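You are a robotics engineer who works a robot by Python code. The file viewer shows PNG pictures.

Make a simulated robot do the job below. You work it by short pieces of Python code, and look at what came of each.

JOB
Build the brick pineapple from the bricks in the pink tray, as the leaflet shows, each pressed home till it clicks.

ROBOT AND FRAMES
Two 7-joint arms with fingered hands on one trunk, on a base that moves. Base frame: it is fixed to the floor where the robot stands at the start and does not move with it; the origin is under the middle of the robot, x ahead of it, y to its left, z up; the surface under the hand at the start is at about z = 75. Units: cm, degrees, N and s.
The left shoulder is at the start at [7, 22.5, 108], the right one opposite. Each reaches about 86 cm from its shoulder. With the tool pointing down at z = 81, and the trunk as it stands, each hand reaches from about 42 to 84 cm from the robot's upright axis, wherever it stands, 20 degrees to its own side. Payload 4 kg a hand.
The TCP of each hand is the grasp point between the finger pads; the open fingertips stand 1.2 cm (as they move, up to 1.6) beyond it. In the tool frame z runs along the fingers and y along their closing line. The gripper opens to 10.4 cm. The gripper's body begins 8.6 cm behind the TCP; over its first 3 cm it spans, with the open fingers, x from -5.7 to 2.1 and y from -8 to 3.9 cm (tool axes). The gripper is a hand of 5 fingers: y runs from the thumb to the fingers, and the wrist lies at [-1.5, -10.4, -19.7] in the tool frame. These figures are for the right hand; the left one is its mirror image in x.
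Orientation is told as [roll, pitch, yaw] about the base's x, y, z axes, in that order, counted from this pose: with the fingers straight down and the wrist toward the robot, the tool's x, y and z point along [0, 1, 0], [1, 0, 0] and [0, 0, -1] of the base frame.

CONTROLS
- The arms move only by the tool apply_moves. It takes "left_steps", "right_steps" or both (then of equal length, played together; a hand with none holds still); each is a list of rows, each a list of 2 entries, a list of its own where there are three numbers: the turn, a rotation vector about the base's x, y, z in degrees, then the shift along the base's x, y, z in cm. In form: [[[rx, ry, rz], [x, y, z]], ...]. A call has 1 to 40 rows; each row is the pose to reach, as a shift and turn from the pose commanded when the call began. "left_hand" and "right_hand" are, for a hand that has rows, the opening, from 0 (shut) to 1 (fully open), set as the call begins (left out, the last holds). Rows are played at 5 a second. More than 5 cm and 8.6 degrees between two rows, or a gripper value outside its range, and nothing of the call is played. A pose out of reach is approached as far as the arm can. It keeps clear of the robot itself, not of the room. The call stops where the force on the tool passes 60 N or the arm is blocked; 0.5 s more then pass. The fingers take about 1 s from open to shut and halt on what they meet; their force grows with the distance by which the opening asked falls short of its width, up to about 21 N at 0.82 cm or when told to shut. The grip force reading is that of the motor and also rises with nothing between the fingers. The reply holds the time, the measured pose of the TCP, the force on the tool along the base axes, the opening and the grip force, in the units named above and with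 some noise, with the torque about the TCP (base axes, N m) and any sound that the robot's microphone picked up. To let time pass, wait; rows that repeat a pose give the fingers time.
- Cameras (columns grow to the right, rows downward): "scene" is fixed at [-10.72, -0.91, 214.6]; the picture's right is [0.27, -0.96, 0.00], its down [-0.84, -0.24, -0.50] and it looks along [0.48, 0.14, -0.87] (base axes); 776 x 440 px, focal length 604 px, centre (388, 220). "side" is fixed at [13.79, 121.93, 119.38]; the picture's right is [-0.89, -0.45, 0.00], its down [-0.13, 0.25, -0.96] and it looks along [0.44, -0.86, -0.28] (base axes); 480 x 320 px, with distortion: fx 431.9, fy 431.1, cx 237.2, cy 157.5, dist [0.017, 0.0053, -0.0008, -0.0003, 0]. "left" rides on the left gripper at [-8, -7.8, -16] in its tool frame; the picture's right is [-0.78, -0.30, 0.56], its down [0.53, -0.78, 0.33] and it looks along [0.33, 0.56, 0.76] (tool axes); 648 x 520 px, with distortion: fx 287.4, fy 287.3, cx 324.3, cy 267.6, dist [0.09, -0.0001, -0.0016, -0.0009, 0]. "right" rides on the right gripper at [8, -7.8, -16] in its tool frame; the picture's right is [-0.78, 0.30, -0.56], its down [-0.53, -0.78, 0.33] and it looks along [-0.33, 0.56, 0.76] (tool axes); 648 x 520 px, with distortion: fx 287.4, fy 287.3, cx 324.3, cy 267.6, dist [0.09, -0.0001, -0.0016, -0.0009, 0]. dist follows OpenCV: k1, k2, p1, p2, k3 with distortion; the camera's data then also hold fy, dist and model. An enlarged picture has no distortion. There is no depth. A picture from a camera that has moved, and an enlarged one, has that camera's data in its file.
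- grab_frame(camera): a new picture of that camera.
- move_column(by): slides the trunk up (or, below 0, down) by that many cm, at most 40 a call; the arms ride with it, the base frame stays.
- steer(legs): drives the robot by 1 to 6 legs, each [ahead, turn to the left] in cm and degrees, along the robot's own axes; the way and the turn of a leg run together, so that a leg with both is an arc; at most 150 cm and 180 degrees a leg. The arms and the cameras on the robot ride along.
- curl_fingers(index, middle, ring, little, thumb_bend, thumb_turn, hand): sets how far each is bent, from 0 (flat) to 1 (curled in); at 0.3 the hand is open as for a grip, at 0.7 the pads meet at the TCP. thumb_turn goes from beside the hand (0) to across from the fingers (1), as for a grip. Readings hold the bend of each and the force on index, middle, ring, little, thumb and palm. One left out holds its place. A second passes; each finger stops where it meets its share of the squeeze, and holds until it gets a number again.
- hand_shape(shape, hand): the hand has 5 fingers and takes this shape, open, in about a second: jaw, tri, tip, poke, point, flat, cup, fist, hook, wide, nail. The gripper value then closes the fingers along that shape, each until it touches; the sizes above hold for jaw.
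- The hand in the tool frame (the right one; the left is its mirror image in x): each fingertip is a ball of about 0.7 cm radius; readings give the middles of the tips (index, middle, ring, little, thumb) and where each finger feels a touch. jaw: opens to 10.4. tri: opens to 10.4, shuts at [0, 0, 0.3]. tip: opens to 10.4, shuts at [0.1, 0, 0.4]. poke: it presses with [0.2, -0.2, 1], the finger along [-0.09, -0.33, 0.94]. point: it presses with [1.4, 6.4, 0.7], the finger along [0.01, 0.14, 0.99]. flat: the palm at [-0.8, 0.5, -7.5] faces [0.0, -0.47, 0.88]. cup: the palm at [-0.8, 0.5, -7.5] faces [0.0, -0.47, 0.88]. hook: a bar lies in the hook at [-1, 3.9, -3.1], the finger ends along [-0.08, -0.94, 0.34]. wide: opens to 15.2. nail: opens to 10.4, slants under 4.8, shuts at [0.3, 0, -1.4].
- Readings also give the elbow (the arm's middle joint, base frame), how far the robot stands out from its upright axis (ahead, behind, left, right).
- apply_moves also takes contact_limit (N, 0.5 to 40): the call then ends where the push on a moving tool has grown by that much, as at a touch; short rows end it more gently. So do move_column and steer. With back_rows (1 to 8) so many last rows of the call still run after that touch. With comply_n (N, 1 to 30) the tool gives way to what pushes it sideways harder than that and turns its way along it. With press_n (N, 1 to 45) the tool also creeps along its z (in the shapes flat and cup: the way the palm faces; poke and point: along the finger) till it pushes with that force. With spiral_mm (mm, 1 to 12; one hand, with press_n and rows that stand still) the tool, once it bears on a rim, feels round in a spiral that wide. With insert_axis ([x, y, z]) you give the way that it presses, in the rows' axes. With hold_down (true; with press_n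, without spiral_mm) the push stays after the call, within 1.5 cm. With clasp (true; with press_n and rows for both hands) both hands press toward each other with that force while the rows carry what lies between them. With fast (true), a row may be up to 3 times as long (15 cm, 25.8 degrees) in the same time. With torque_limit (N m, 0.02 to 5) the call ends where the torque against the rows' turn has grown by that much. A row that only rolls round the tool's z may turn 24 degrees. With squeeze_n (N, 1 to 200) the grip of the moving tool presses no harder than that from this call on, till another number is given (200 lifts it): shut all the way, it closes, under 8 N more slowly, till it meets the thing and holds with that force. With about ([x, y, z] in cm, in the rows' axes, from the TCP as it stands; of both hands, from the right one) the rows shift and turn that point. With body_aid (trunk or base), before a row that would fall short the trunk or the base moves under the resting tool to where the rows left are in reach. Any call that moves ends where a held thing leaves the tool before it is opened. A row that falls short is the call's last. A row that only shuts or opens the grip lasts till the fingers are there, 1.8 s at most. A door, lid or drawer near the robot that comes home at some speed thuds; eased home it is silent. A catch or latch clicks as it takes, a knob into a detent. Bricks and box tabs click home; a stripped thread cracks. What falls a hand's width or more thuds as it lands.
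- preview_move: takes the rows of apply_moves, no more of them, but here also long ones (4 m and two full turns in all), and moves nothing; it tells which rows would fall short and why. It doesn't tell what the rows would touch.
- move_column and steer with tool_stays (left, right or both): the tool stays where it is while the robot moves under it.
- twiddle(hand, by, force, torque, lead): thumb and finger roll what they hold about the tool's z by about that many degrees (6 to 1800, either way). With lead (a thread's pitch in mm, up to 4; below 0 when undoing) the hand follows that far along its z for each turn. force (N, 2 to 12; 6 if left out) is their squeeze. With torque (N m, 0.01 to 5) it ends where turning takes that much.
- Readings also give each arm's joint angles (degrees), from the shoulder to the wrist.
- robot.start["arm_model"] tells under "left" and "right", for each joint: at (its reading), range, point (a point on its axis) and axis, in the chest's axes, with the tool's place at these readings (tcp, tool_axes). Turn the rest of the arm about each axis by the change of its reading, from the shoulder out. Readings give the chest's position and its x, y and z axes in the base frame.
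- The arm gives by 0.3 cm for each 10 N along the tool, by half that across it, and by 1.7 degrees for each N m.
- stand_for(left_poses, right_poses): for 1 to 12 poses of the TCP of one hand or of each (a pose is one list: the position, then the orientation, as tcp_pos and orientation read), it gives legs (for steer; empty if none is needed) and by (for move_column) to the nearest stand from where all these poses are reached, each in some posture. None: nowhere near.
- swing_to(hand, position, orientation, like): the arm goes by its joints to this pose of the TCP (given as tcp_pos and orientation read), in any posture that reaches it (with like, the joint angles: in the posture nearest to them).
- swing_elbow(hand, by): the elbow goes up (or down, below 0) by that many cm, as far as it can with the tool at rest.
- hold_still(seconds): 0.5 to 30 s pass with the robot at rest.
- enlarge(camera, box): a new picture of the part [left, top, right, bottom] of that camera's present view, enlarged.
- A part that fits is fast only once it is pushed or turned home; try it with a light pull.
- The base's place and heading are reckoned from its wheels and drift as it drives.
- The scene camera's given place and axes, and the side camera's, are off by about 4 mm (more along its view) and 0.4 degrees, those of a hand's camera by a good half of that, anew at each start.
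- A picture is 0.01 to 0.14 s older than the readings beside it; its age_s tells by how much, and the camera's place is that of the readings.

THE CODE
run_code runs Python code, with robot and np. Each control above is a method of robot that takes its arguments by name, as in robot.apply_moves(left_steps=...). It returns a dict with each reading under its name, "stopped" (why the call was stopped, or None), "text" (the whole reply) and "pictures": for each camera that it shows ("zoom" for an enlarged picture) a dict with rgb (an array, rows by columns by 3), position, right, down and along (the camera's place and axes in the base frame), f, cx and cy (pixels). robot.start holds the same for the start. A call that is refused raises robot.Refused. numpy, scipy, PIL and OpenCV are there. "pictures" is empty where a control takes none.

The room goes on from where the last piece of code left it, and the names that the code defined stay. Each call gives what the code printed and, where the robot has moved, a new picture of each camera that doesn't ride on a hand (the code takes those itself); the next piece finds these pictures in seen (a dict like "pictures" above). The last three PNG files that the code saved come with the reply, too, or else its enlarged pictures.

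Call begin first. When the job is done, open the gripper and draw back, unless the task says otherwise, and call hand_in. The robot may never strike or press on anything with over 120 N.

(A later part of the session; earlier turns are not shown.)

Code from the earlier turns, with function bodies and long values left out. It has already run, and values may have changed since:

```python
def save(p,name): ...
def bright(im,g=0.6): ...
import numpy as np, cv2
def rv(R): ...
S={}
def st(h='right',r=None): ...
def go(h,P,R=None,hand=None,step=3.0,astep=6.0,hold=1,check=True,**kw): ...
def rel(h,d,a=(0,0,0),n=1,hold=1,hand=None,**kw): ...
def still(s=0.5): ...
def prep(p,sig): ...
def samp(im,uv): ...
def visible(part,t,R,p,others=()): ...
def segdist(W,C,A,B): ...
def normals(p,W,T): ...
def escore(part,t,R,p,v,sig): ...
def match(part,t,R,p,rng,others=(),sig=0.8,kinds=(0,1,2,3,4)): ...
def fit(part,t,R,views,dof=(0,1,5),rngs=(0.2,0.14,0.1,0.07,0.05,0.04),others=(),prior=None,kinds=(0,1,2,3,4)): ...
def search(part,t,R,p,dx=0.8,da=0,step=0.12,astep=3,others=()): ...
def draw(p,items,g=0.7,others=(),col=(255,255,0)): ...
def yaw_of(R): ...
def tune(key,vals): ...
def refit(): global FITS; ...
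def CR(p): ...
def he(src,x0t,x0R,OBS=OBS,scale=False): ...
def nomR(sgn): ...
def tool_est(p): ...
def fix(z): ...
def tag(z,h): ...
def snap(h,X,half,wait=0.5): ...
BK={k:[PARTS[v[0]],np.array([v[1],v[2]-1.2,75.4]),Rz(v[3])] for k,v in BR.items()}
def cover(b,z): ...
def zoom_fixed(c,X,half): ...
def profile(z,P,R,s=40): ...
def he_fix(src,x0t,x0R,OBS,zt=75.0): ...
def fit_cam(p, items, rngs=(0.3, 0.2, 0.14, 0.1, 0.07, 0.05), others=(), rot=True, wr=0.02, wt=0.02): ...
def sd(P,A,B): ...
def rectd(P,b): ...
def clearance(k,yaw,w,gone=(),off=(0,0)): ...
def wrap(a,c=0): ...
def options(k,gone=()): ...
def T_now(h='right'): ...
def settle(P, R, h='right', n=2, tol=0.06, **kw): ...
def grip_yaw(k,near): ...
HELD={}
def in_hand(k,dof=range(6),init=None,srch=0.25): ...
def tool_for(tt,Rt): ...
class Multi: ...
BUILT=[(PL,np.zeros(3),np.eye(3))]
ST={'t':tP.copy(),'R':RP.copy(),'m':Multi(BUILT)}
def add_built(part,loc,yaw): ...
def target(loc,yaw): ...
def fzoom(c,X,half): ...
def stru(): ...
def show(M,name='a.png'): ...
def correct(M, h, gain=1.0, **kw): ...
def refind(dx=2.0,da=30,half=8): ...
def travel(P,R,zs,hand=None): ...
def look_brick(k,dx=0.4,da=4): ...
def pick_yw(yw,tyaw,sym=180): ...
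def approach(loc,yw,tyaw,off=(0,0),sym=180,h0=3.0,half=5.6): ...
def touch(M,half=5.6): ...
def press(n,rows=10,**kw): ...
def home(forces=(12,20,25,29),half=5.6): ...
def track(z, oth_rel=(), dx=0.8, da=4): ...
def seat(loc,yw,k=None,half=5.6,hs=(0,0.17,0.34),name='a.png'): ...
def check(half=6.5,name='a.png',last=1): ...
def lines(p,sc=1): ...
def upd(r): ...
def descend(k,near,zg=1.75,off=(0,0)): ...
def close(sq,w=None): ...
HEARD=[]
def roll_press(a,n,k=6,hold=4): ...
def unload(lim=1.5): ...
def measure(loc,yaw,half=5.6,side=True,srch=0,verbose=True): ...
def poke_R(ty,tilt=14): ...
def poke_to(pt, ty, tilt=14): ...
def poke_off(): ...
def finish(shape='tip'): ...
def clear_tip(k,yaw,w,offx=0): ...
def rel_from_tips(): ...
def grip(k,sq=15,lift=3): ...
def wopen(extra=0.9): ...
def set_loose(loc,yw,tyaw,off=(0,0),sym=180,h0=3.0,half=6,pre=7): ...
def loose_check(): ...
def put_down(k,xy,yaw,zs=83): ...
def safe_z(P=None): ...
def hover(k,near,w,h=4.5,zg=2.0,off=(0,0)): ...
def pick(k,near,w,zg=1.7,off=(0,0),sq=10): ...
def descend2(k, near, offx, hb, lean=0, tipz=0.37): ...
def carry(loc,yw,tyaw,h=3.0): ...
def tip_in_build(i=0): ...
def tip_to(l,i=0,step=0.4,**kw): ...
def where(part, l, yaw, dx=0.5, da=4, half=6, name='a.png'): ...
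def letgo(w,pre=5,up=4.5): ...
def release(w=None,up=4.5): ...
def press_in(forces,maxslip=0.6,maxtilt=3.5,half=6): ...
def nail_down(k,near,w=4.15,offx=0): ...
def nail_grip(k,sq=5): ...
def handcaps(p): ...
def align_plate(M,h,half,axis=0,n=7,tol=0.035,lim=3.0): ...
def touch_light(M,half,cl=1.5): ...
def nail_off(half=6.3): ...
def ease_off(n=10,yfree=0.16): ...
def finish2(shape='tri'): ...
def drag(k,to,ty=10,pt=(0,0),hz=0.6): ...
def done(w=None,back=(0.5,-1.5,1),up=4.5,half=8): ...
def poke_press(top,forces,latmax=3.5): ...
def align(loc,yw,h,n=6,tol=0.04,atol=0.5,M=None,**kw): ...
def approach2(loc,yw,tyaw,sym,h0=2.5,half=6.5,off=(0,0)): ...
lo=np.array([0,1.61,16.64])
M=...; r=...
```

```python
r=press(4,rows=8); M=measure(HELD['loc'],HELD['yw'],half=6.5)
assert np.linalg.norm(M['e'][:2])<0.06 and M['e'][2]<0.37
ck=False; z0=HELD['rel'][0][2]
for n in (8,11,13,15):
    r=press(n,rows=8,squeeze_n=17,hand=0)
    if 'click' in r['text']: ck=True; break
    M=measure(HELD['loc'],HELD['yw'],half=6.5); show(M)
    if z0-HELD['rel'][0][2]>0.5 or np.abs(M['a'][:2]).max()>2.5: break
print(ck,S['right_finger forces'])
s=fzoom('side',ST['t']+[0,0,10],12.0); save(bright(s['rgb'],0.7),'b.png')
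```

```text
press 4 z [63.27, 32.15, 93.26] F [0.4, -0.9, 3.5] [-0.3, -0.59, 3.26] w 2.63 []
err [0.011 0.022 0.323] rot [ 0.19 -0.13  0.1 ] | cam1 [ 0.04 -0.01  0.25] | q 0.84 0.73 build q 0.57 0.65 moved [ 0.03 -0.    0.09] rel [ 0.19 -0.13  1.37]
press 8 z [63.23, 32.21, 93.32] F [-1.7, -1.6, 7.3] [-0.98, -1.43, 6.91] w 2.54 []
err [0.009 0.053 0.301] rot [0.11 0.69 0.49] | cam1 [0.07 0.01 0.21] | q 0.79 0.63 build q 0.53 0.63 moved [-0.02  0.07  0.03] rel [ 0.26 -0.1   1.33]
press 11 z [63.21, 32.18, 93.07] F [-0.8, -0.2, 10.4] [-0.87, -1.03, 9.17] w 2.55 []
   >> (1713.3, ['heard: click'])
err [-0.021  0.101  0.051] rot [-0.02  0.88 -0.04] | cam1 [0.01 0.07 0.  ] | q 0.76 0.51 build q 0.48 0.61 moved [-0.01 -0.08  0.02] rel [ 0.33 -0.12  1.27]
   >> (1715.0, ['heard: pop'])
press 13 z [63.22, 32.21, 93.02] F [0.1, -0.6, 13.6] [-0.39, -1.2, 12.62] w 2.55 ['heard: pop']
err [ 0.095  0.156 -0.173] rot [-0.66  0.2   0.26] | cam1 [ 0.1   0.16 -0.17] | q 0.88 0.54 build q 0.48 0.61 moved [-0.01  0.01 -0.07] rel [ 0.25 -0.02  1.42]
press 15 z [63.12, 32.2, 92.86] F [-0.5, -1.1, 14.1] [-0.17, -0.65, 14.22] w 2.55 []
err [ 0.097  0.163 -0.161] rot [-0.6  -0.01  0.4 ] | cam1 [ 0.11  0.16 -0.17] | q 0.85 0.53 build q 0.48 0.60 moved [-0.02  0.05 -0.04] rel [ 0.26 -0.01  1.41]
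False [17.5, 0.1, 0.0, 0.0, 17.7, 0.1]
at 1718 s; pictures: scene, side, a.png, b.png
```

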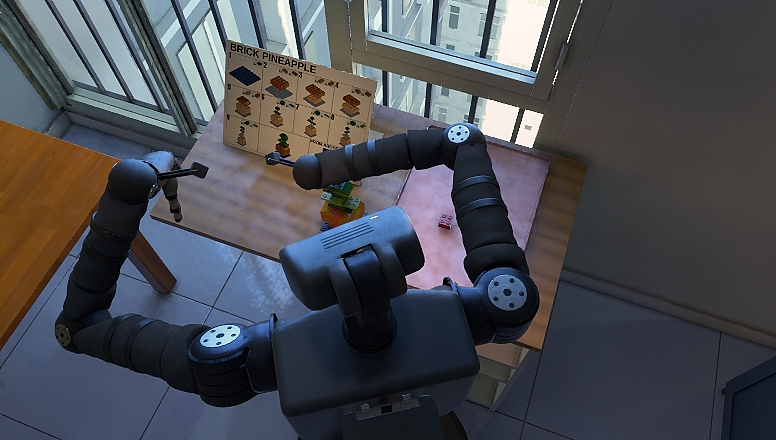

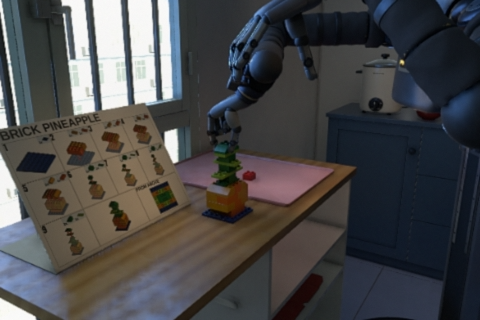

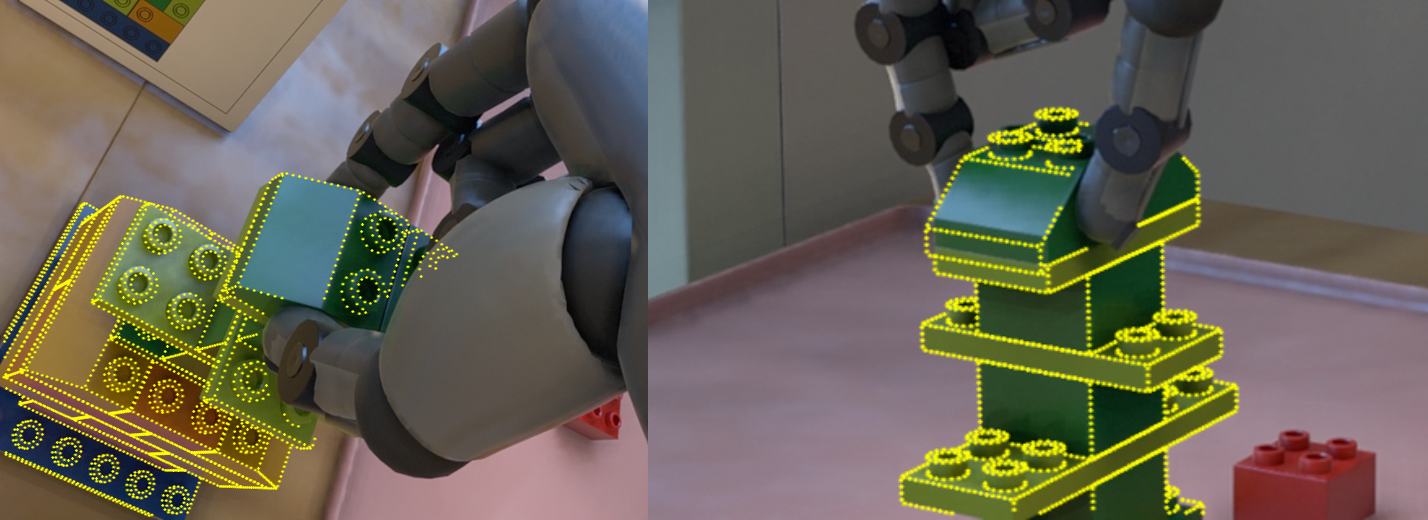

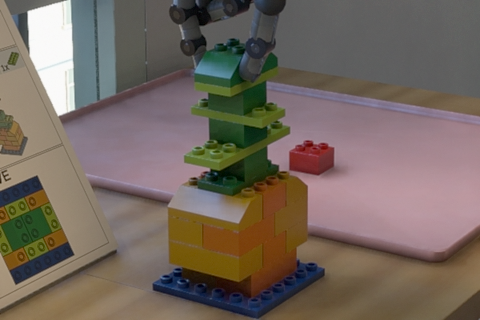

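```python
ims=[]
for zc in (16.5,12.5,8.5):
    s=fzoom('side',ST['t']+[0,0,zc],3.6); ims.append(cv2.resize(bright(s['rgb'],0.55),(960,640),interpolation=cv2.INTER_CUBIC))
save(ims[0],'a.png'); save(ims[1],'b.png'); save(ims[2],'c.png')
print(still(0.5)['right_mean force'],HEARD[-3:])
```

```text
[-0.16, -0.61, 14.89] [(1640.2, ['heard: click']), (1713.3, ['heard: click']), (1715.0, ['heard: pop'])]
at 1718 s; pictures: scene, side, a.png, b.png, c.png
```

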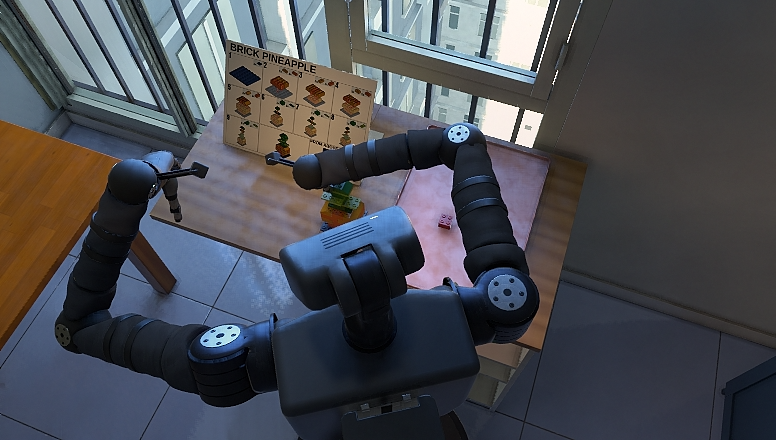

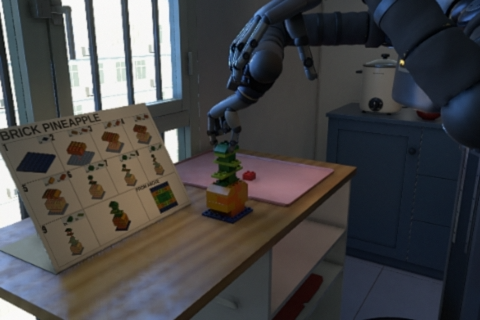

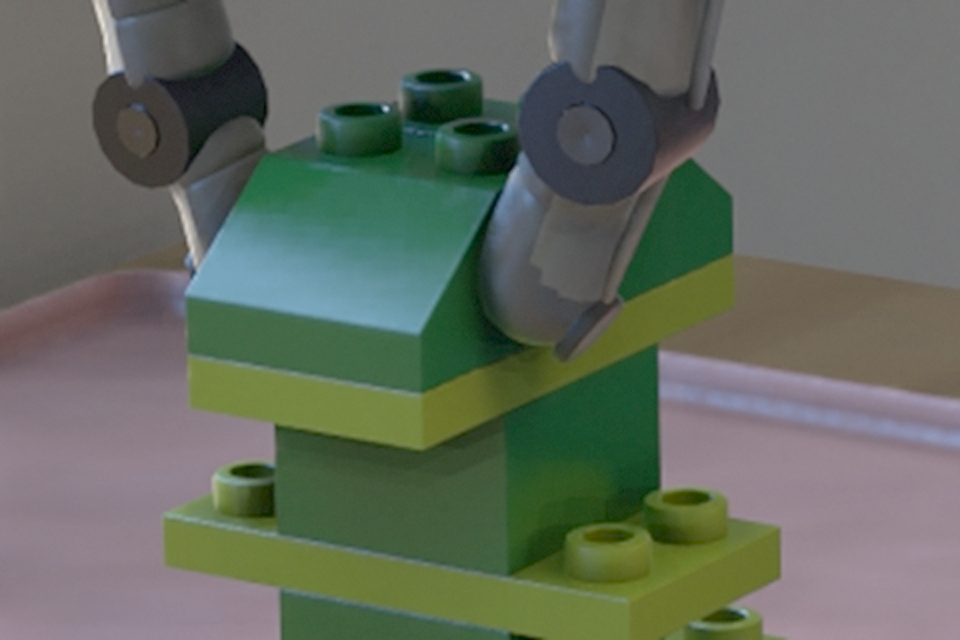

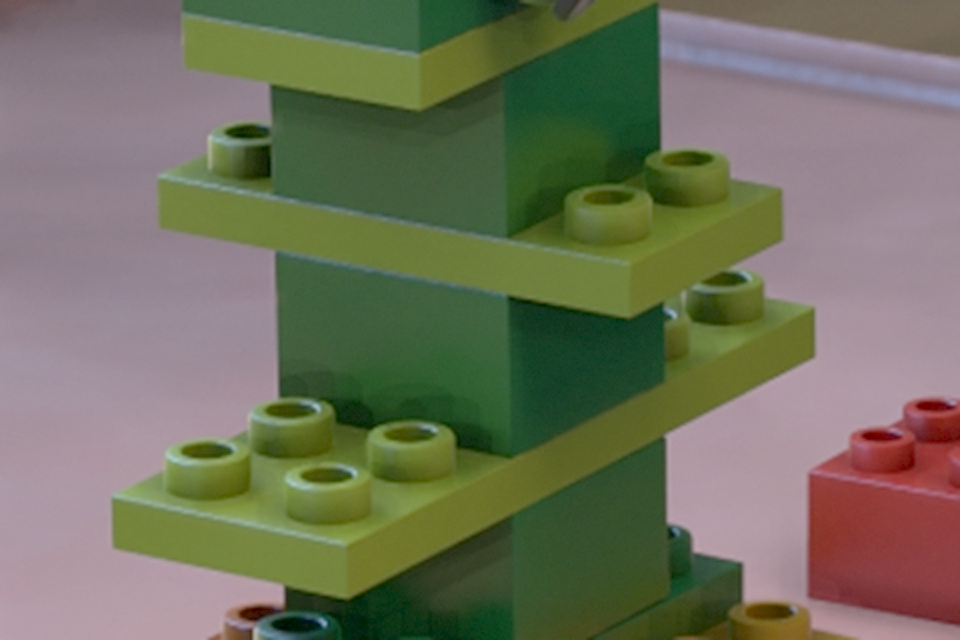

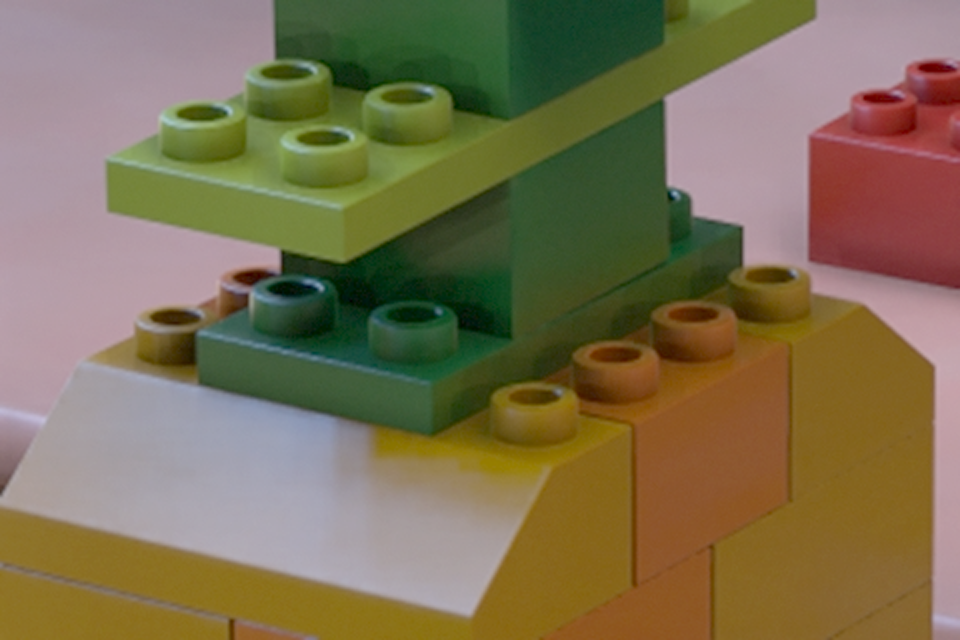

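```python
add_built(BK['gS_a'][0],(0,1.6,16.64),HELD['yw'])
for i,b in enumerate(BUILT): print(i,b[0].nx,b[0].ny,b[1],round(yaw_of(b[2])))
iS=[i for i,b in enumerate(BUILT) if abs(b[1][2]-8.96)<0.01][0]
LOW=Multi(BUILT[:iS]); o=np.array([0,0,8.96]); UP=Multi([(p,t-o,R) for p,t,R in BUILT[iS:]])
def stem(name='a.png',hand=True):
    z=snap('right',ST['t']+[0,0,12],8); z['caps']=handcaps(z)
    s=fzoom('side',ST['t']+[0,0,11],8.5); s['caps']=z['caps']
    tu,Ru=ST['t']+ST['R']@o,ST['R'].copy(); low=(LOW,ST['t'],ST['R'])
    for v in (z,s): x,q=fit_cam(v,[low],rngs=(0.25,0.2,0.14,0.1,0.07,0.05),others=[(UP,tu,Ru)],wr=0.4,wt=0.1); print('  low q',round(q,2),end='')
    best=None
    for h in (0,0.3):
        t,R,q=fit(UP,tu+[0,0,h],Ru,[z,s] if hand else [s],dof=range(6),rngs=(0.25,0.2,0.14,0.1,0.07,0.05),others=[low])
        if best is None or q>best[2]: best=(t,R,q)
    t,R,q=best; e=ST['R'].T@(t-tu); a=ST['R'].T@rv(R@Ru.T); print(' stem off',e,'rot',a,'q',round(q,2))
    j=fzoom('side',ST['t']+[0,0,9.3],2.8)
    save(np.hstack([draw(z,[(UP,t,R),low]),cv2.resize(bright(j['rgb'],0.55),(780,520),interpolation=cv2.INTER_CUBIC)]),name)
    return e,a
e,a=stem(); print(S['right_mean force'])
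```

```text
0 6 6 [0. 0. 0.] 0
1 4 2 [1.6  0.   0.64] 90
2 4 2 [-1.6   0.    0.64] 90
3 4 2 [0.   3.2  2.56] 0
4 4 2 [0.   0.   2.56] 0
5 4 2 [ 0.   -3.2   2.56] 0
6 3 2 [1.6  2.4  4.48] -90
7 3 2 [ 1.6  -2.4   4.48] -90
8 3 2 [-1.6   2.4   4.48] 90
9 3 2 [-1.6  -2.4   4.48] -90
10 4 2 [0.  0.  6.4] 0
11 4 2 [ 0.  -3.2  6.4] 180
12 4 2 [0.  3.2 6.4] 0
13 4 2 [0.   0.   8.32] 90
14 2 2 [0.   0.   8.96] 0
15 6 2 [ 0.    0.   10.88] -90
16 2 2 [ 0.    0.   11.52] 0
17 4 2 [ 0.    0.   13.44] 180
18 2 2 [ 0.    0.   14.08] 90
19 4 2 [ 0.  0. 16.] 90
20 2 2 [ 0.   -1.6  16.64] 180
21 2 2 [ 0.    1.6  16.64] 0
  low q 0.55  low q 0.42 stem off [-0.005  0.009  0.052] rot [-1.485  0.15   0.02 ] q 0.59
[0.06, -0.64, 14.46]
at 1719 s; pictures: scene, side, a.png
```

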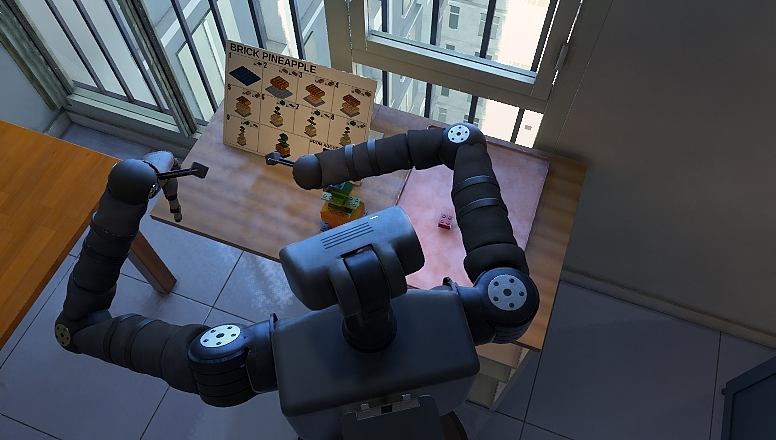

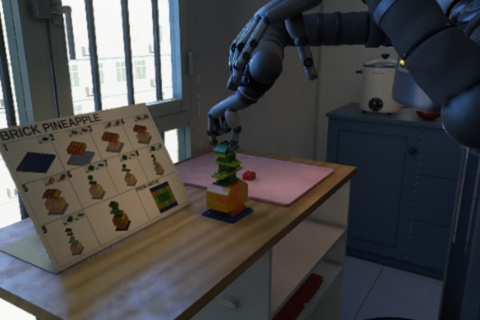

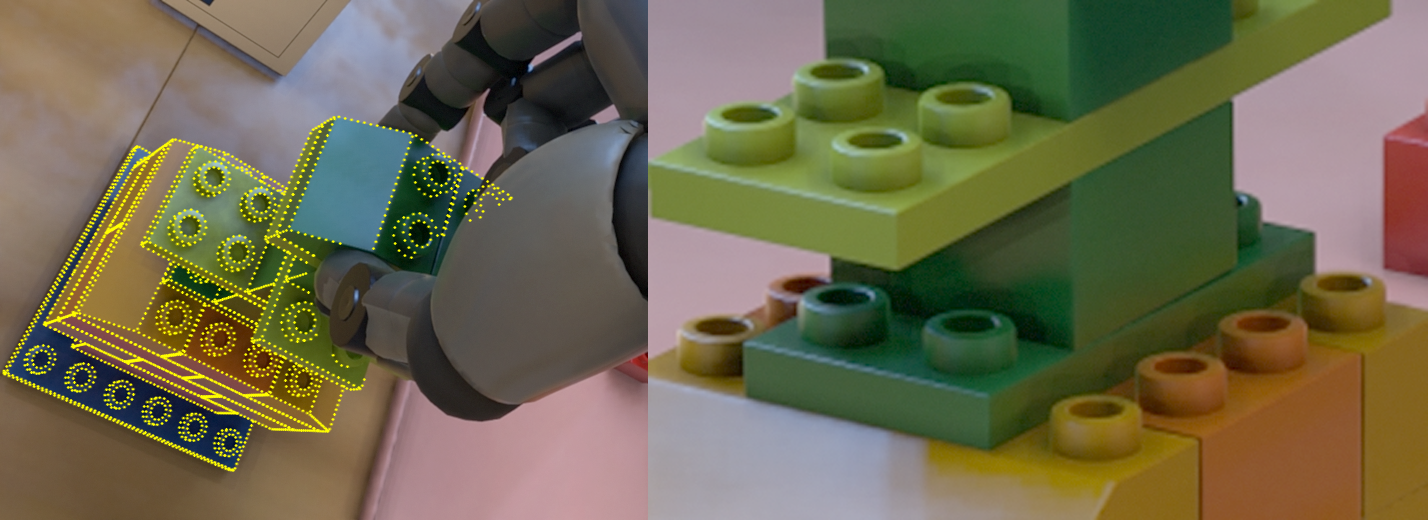

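```python
n0=len(HEARD)
for i in range(7):
    rel('right',ST['R']@np.array([0,-0.06,0]),n=1,hold=2)
    e,a=stem(); F=S['right_mean force']; print(i,F)
    if len(HEARD)>n0 or a[0]>0.1 or F[1]>2.2: break
print(HEARD[n0:])
```

```text
low q 0.56  low q 0.4 stem off [-0.008  0.018  0.062] rot [-1.467  0.164  0.013] q 0.58
0 [0.34, 0.01, 14.8]
   >> (1720.7, ['heard: click'])
  low q 0.57  low q 0.4 stem off [-0.007  0.018  0.059] rot [-1.174  0.096 -0.009] q 0.59
1 [1.04, 0.91, 14.9]
[(1720.7, ['heard: click'])]
at 1721 s; pictures: scene, side, a.png
```

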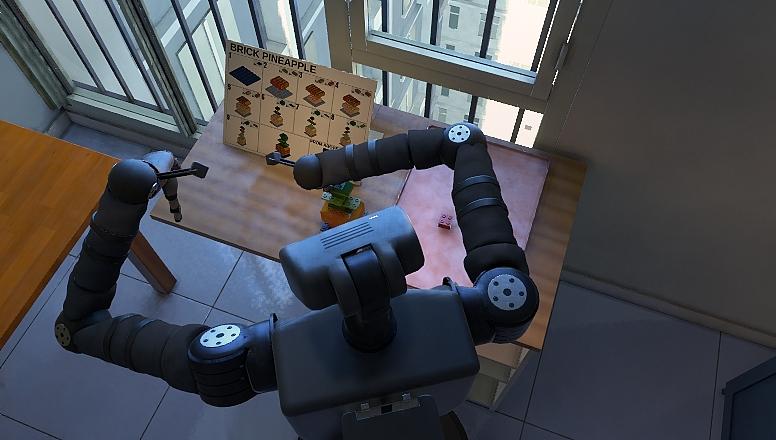

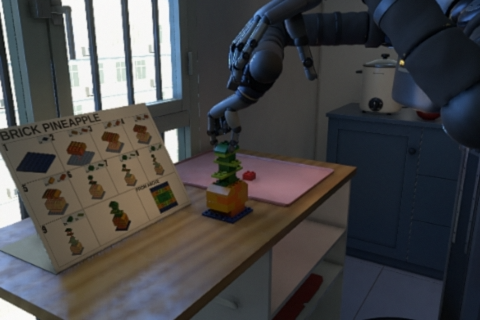

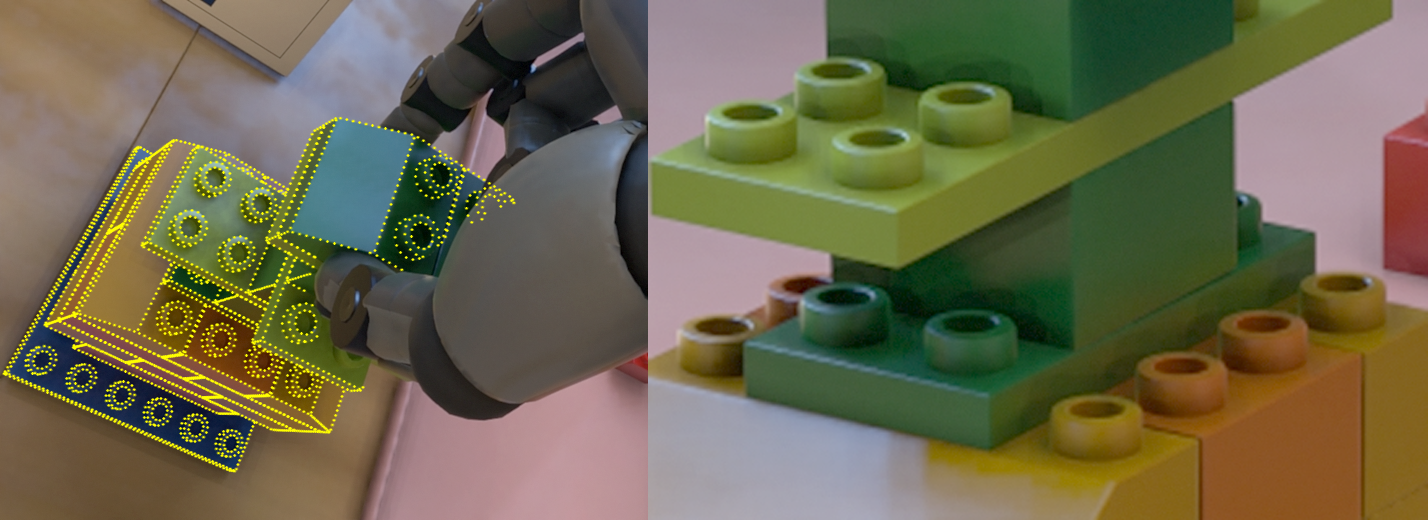

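```python
n0=len(HEARD)
for i in range(10):
    F=np.array(still(0.5)['right_mean force']); print(F)
    if F[2]<2.5: break
    rel('right',[0,0,0.12],n=1,hold=1)
e,a=stem(); print(HEARD[n0:])
if len(HEARD)==n0:
    rel('right',[0,0,0.02],n=1,hold=5,hand=wopen()/10.4); st()
    r=rel('right',[0,0,2.2],n=7,contact_limit=2); assert not r['stopped']
    rel('right',[0,0,2.5],n=3)
    e,a=stem('b.png'); print(HEARD[n0:])
```

```text
[ 0.96  1.03 14.56]
[-0.04  0.37 13.37]
[ 0.63  0.41 11.25]
[ 0.74 -0.91  9.72]
[ 0.51 -0.6   8.36]
[ 1.62 -0.66  6.02]
[ 1.17 -0.5   4.81]
[ 1.43 -0.64  1.76]
  low q 0.56  low q 0.42 stem off [-0.012  0.024  0.062] rot [-0.902  0.049 -0.047] q 0.57
[]
r pos [63.31, 32.08, 93.06] ori [-1.3, -0.2, -6.0] F [-1.3, 0.3, 0.0] w 4.15 ff [0.1, 0.0, 0.0, 0.1, 0.0, 0.0] stop: None ["right joints allow a turn about the tool's z of: [90.0, -210.0]"]
  low q 0.58  low q 0.42 stem off [-0.014  0.015  0.071] rot [-0.957  0.025 -0.096] q 0.57
[]
at 1735 s; pictures: scene, side, a.png, b.png
```

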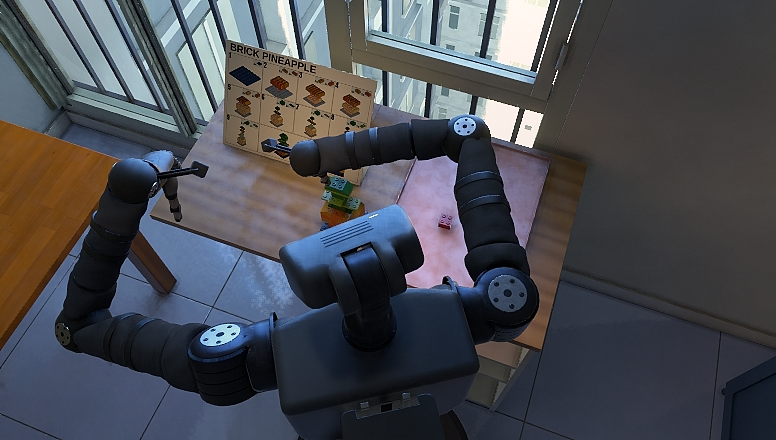

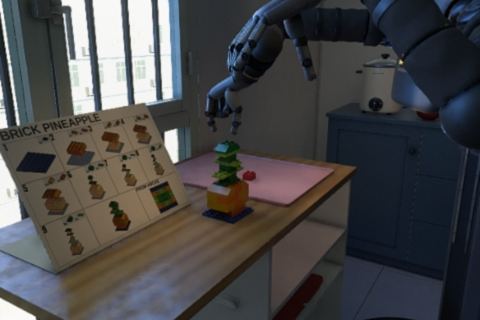

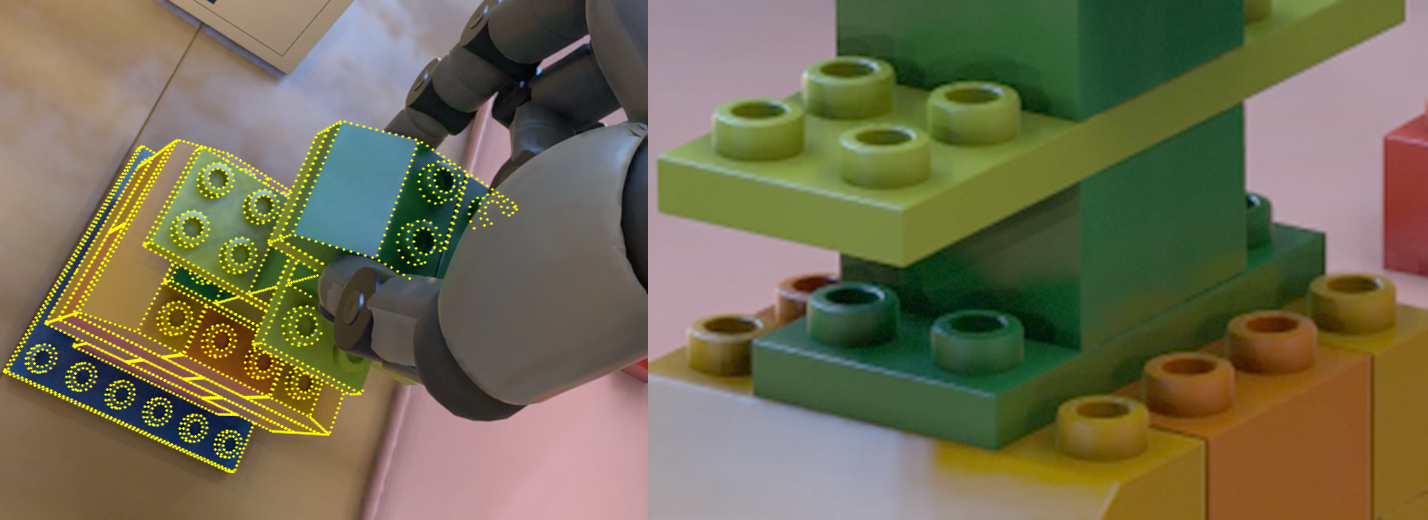

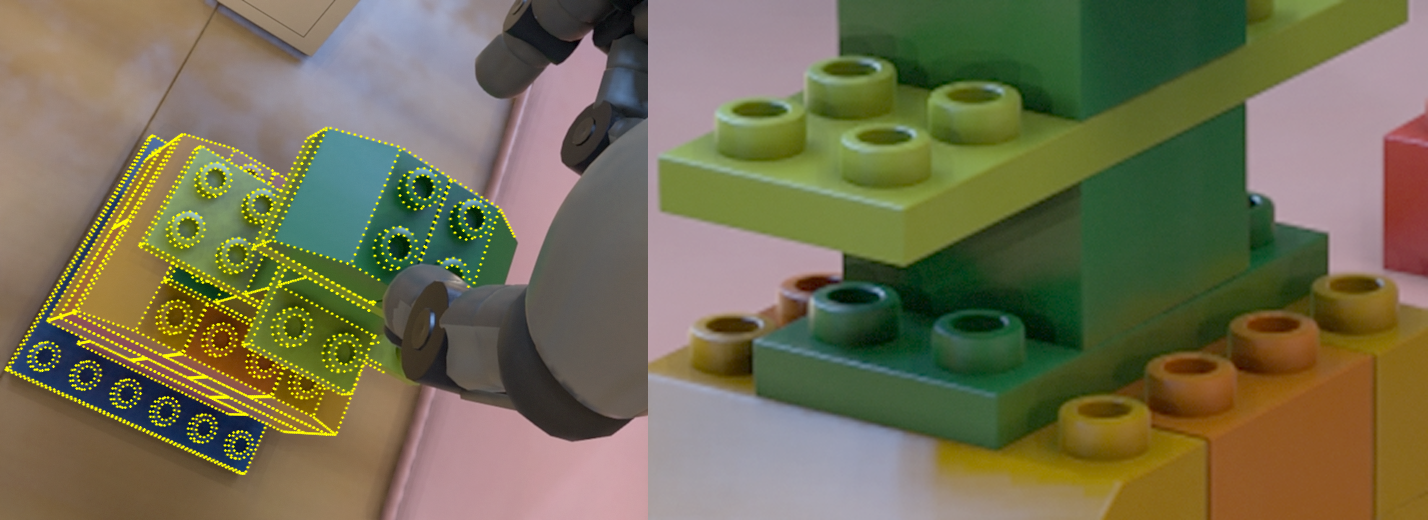

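```python
rel('right',[0,0,2],n=2); go('right',[66,14,100],20); go('right',[62,14,88],40); go('right',[59.5,15.5,84],40)
z=snap('right',ST['t']+ST['R']@np.array([-1.0,0,9.8]),3.2); save(cv2.resize(bright(z['rgb'],0.55),None,fx=1.6,fy=1.6,interpolation=cv2.INTER_CUBIC),'c.png')
e,a=stem('b.png')
```

```text
low q 0.51  low q 0.4 stem off [-0.013 -0.009  0.034] rot [-0.748  0.117 -0.307] q 0.42
at 1741 s; pictures: scene, side, c.png, b.png
```

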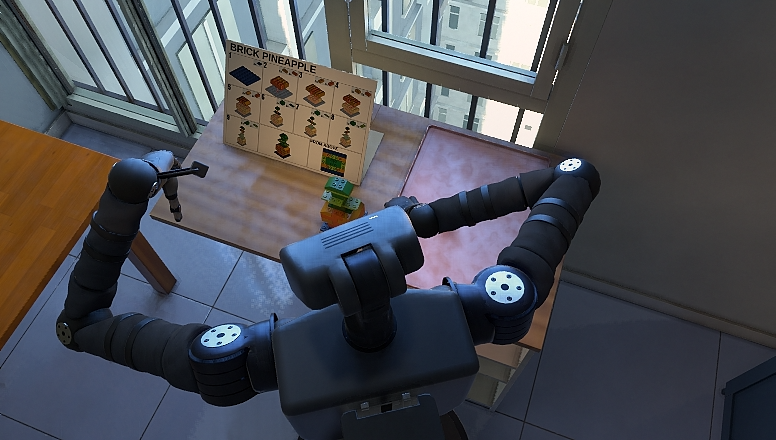

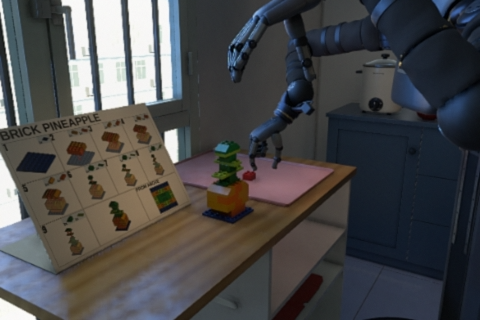

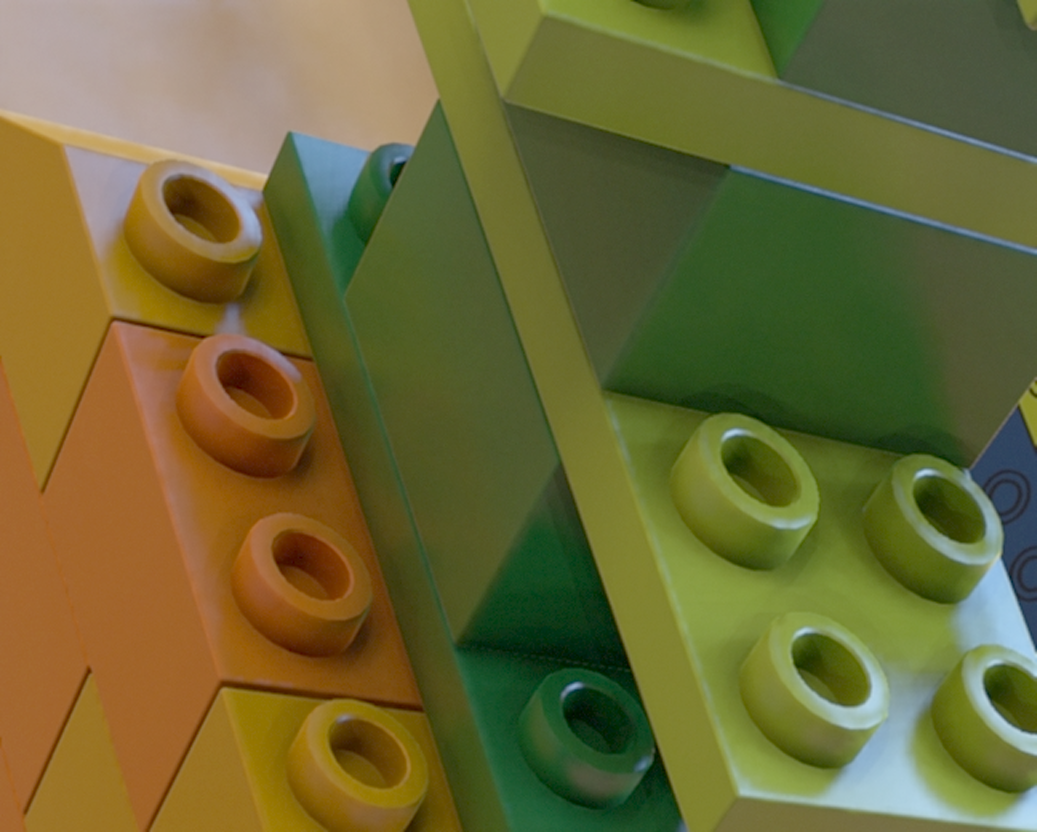

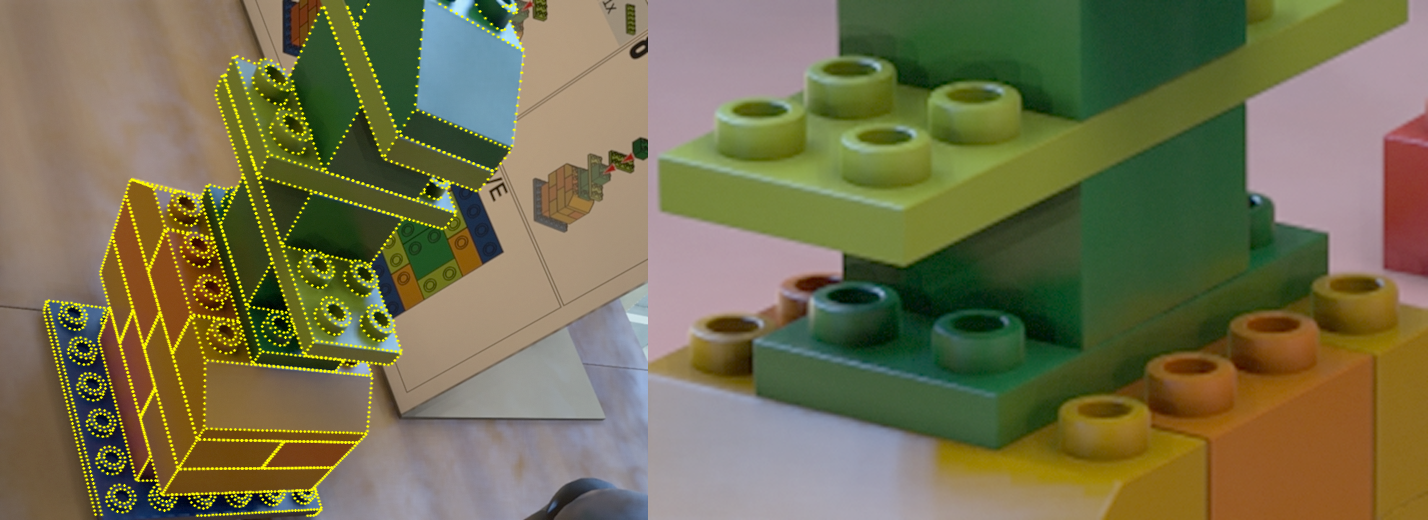

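```python
go('right',[64,13,90],30); go('right',[66,13,101],15)
upd(robot.hand_shape(shape='poke',hand='right')); still(1)
R=poke_R(15,18); go('right',[63,30,101],R)
HELD['loose']=()
top=poke_to((-0.15,-0.05,18.56),ty=15,tilt=18); top=ST['t']+[0,0,18.56]
p,r_=T_now(); l=ST['R'].T@(p+r_@S['right_fingertips'][0]-top); print(l,S['right_finger forces'])
s=fzoom('side',top-[0,0,1],4.0); save(bright(s['rgb'],0.6),'a.png')
```

```text
build [62.905 30.692 75.   ] -6.63 moved [ 0.004 -0.096  0.   ] -0.27 q 0.43
off [ 0.065 -0.056 -0.144]
touch tip rel [0.047 0.2   0.723] [1.3, 0.1, 0.0, 0.0, 0.1, 0.0]
[-0.103  0.15   0.723] [1.3, 0.1, 0.0, 0.0, 0.1, 0.0]
at 1753 s; pictures: scene, side, a.png
```

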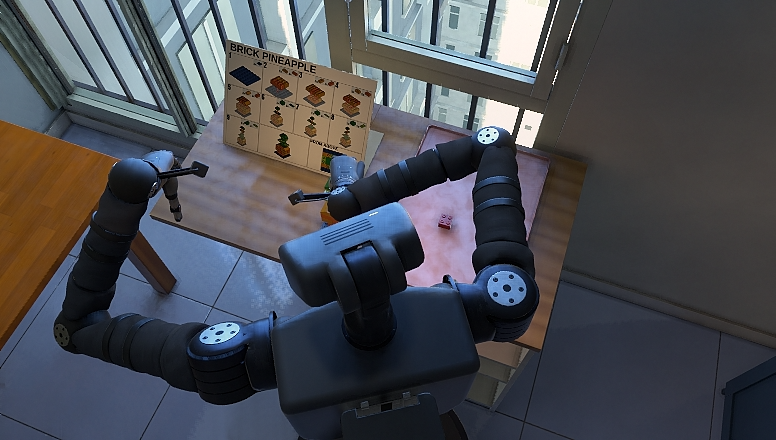

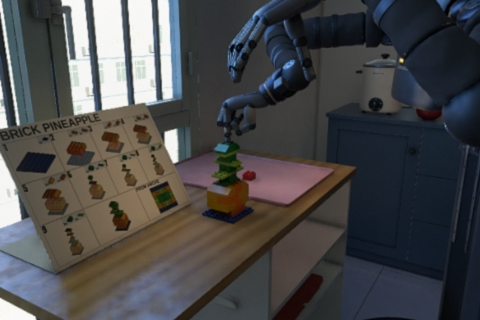

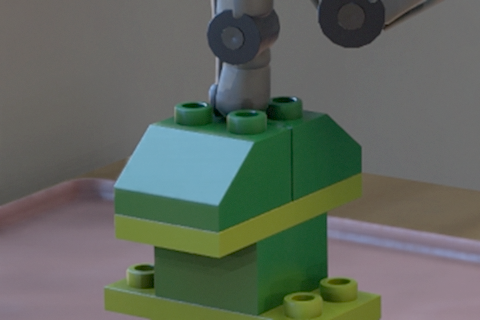

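```python
n0=len(HEARD)
for i in range(22):
    F=np.array(still(1.0)['right_mean force']); print(i,F,S['right_fingertips'][0])
    lat=np.linalg.norm(F[:2])
    if any('pop' in str(h) for h in HEARD[n0:]): break
    if F[2]>15 and lat<1.0: break
    d=np.clip(F[:2]*0.025,-0.05,0.05)*(lat>0.45)
    dz=-0.1 if (lat<max(0.9,0.1*F[2]) and F[2]<15) else 0
    rel('right',[d[0],d[1],dz],n=1,hold=1)
print(HEARD[n0:])
e,a=stem('b.png')
```

```text
0 [-0.12 -0.06  1.03] [0.2, 0.05, 0.27]
1 [ 0.11 -0.1   2.58] [0.2, 0.05, 0.27]
2 [ 0.12 -0.28  4.67] [0.2, 0.05, 0.27]
3 [ 1.22 -0.78  5.2 ] [0.31, -0.22, 0.14]
4 [-0.89 -0.69  6.3 ] [0.26, 0.1, 0.27]
5 [-0.07  0.08  5.74] [0.15, 0.2, 0.36]
   >> (1765.2, ['heard: pop'])
6 [2.23 0.28 8.45] [0.39, -0.91, -0.05]
[(1765.2, ['heard: pop'])]
  low q 0.62  low q 0.41 stem off [-0.013  0.008  0.123] rot [-0.133 -3.592 -0.028] q 0.55
at 1766 s; pictures: scene, side, b.png
```

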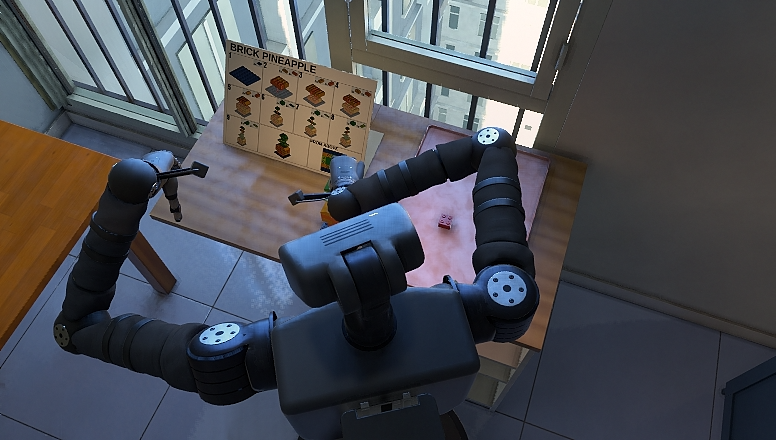

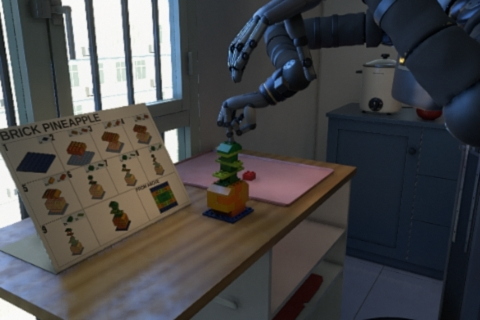

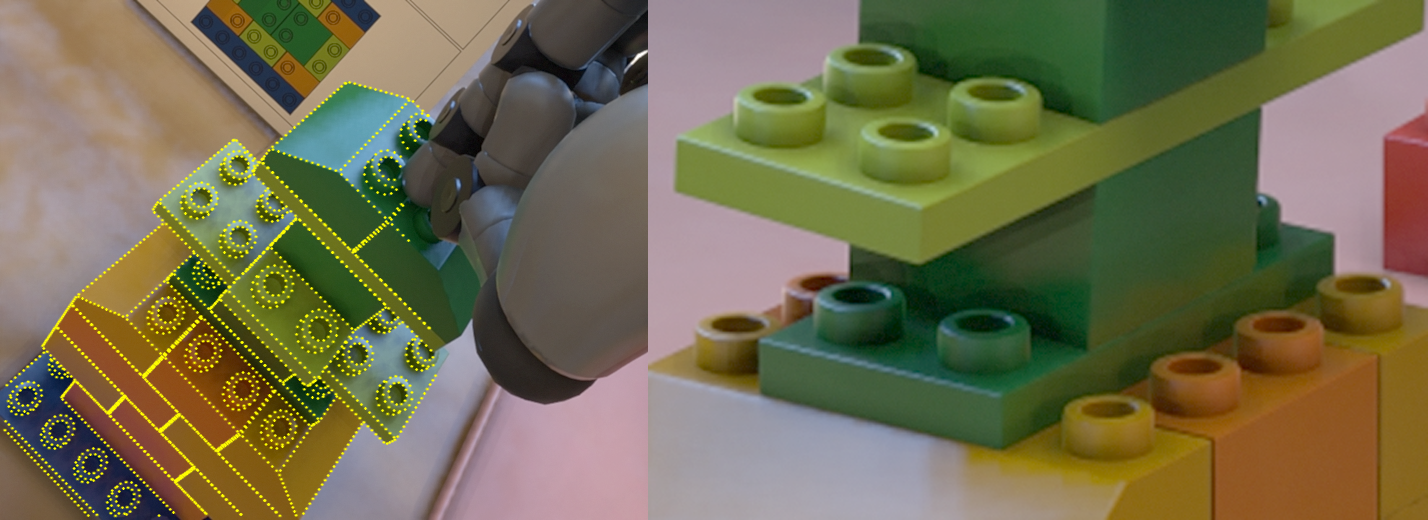

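```python
n0=len(HEARD)
r=rel('right',[0,0,1.6],n=3,hold=1); print(r['stopped'],S['right_fingertips'][0],S['right_contact_force'])
rel('right',[0,0,4],n=3); still(1)
e,a=stem('b.png'); print(HEARD[n0:])
s=fzoom('side',ST['t']+[0,0,10],12.0); save(bright(s['rgb'],0.7),'a.png')
```

```text
None [0.21, 0.01, 0.34] [0.3, 0.8, -0.3]
  low q 0.68  low q 0.43 stem off [-0.017  0.011  0.116] rot [-0.017 -2.968  0.055] q 0.52
[]
at 1769 s; pictures: scene, side, b.png, a.png
```

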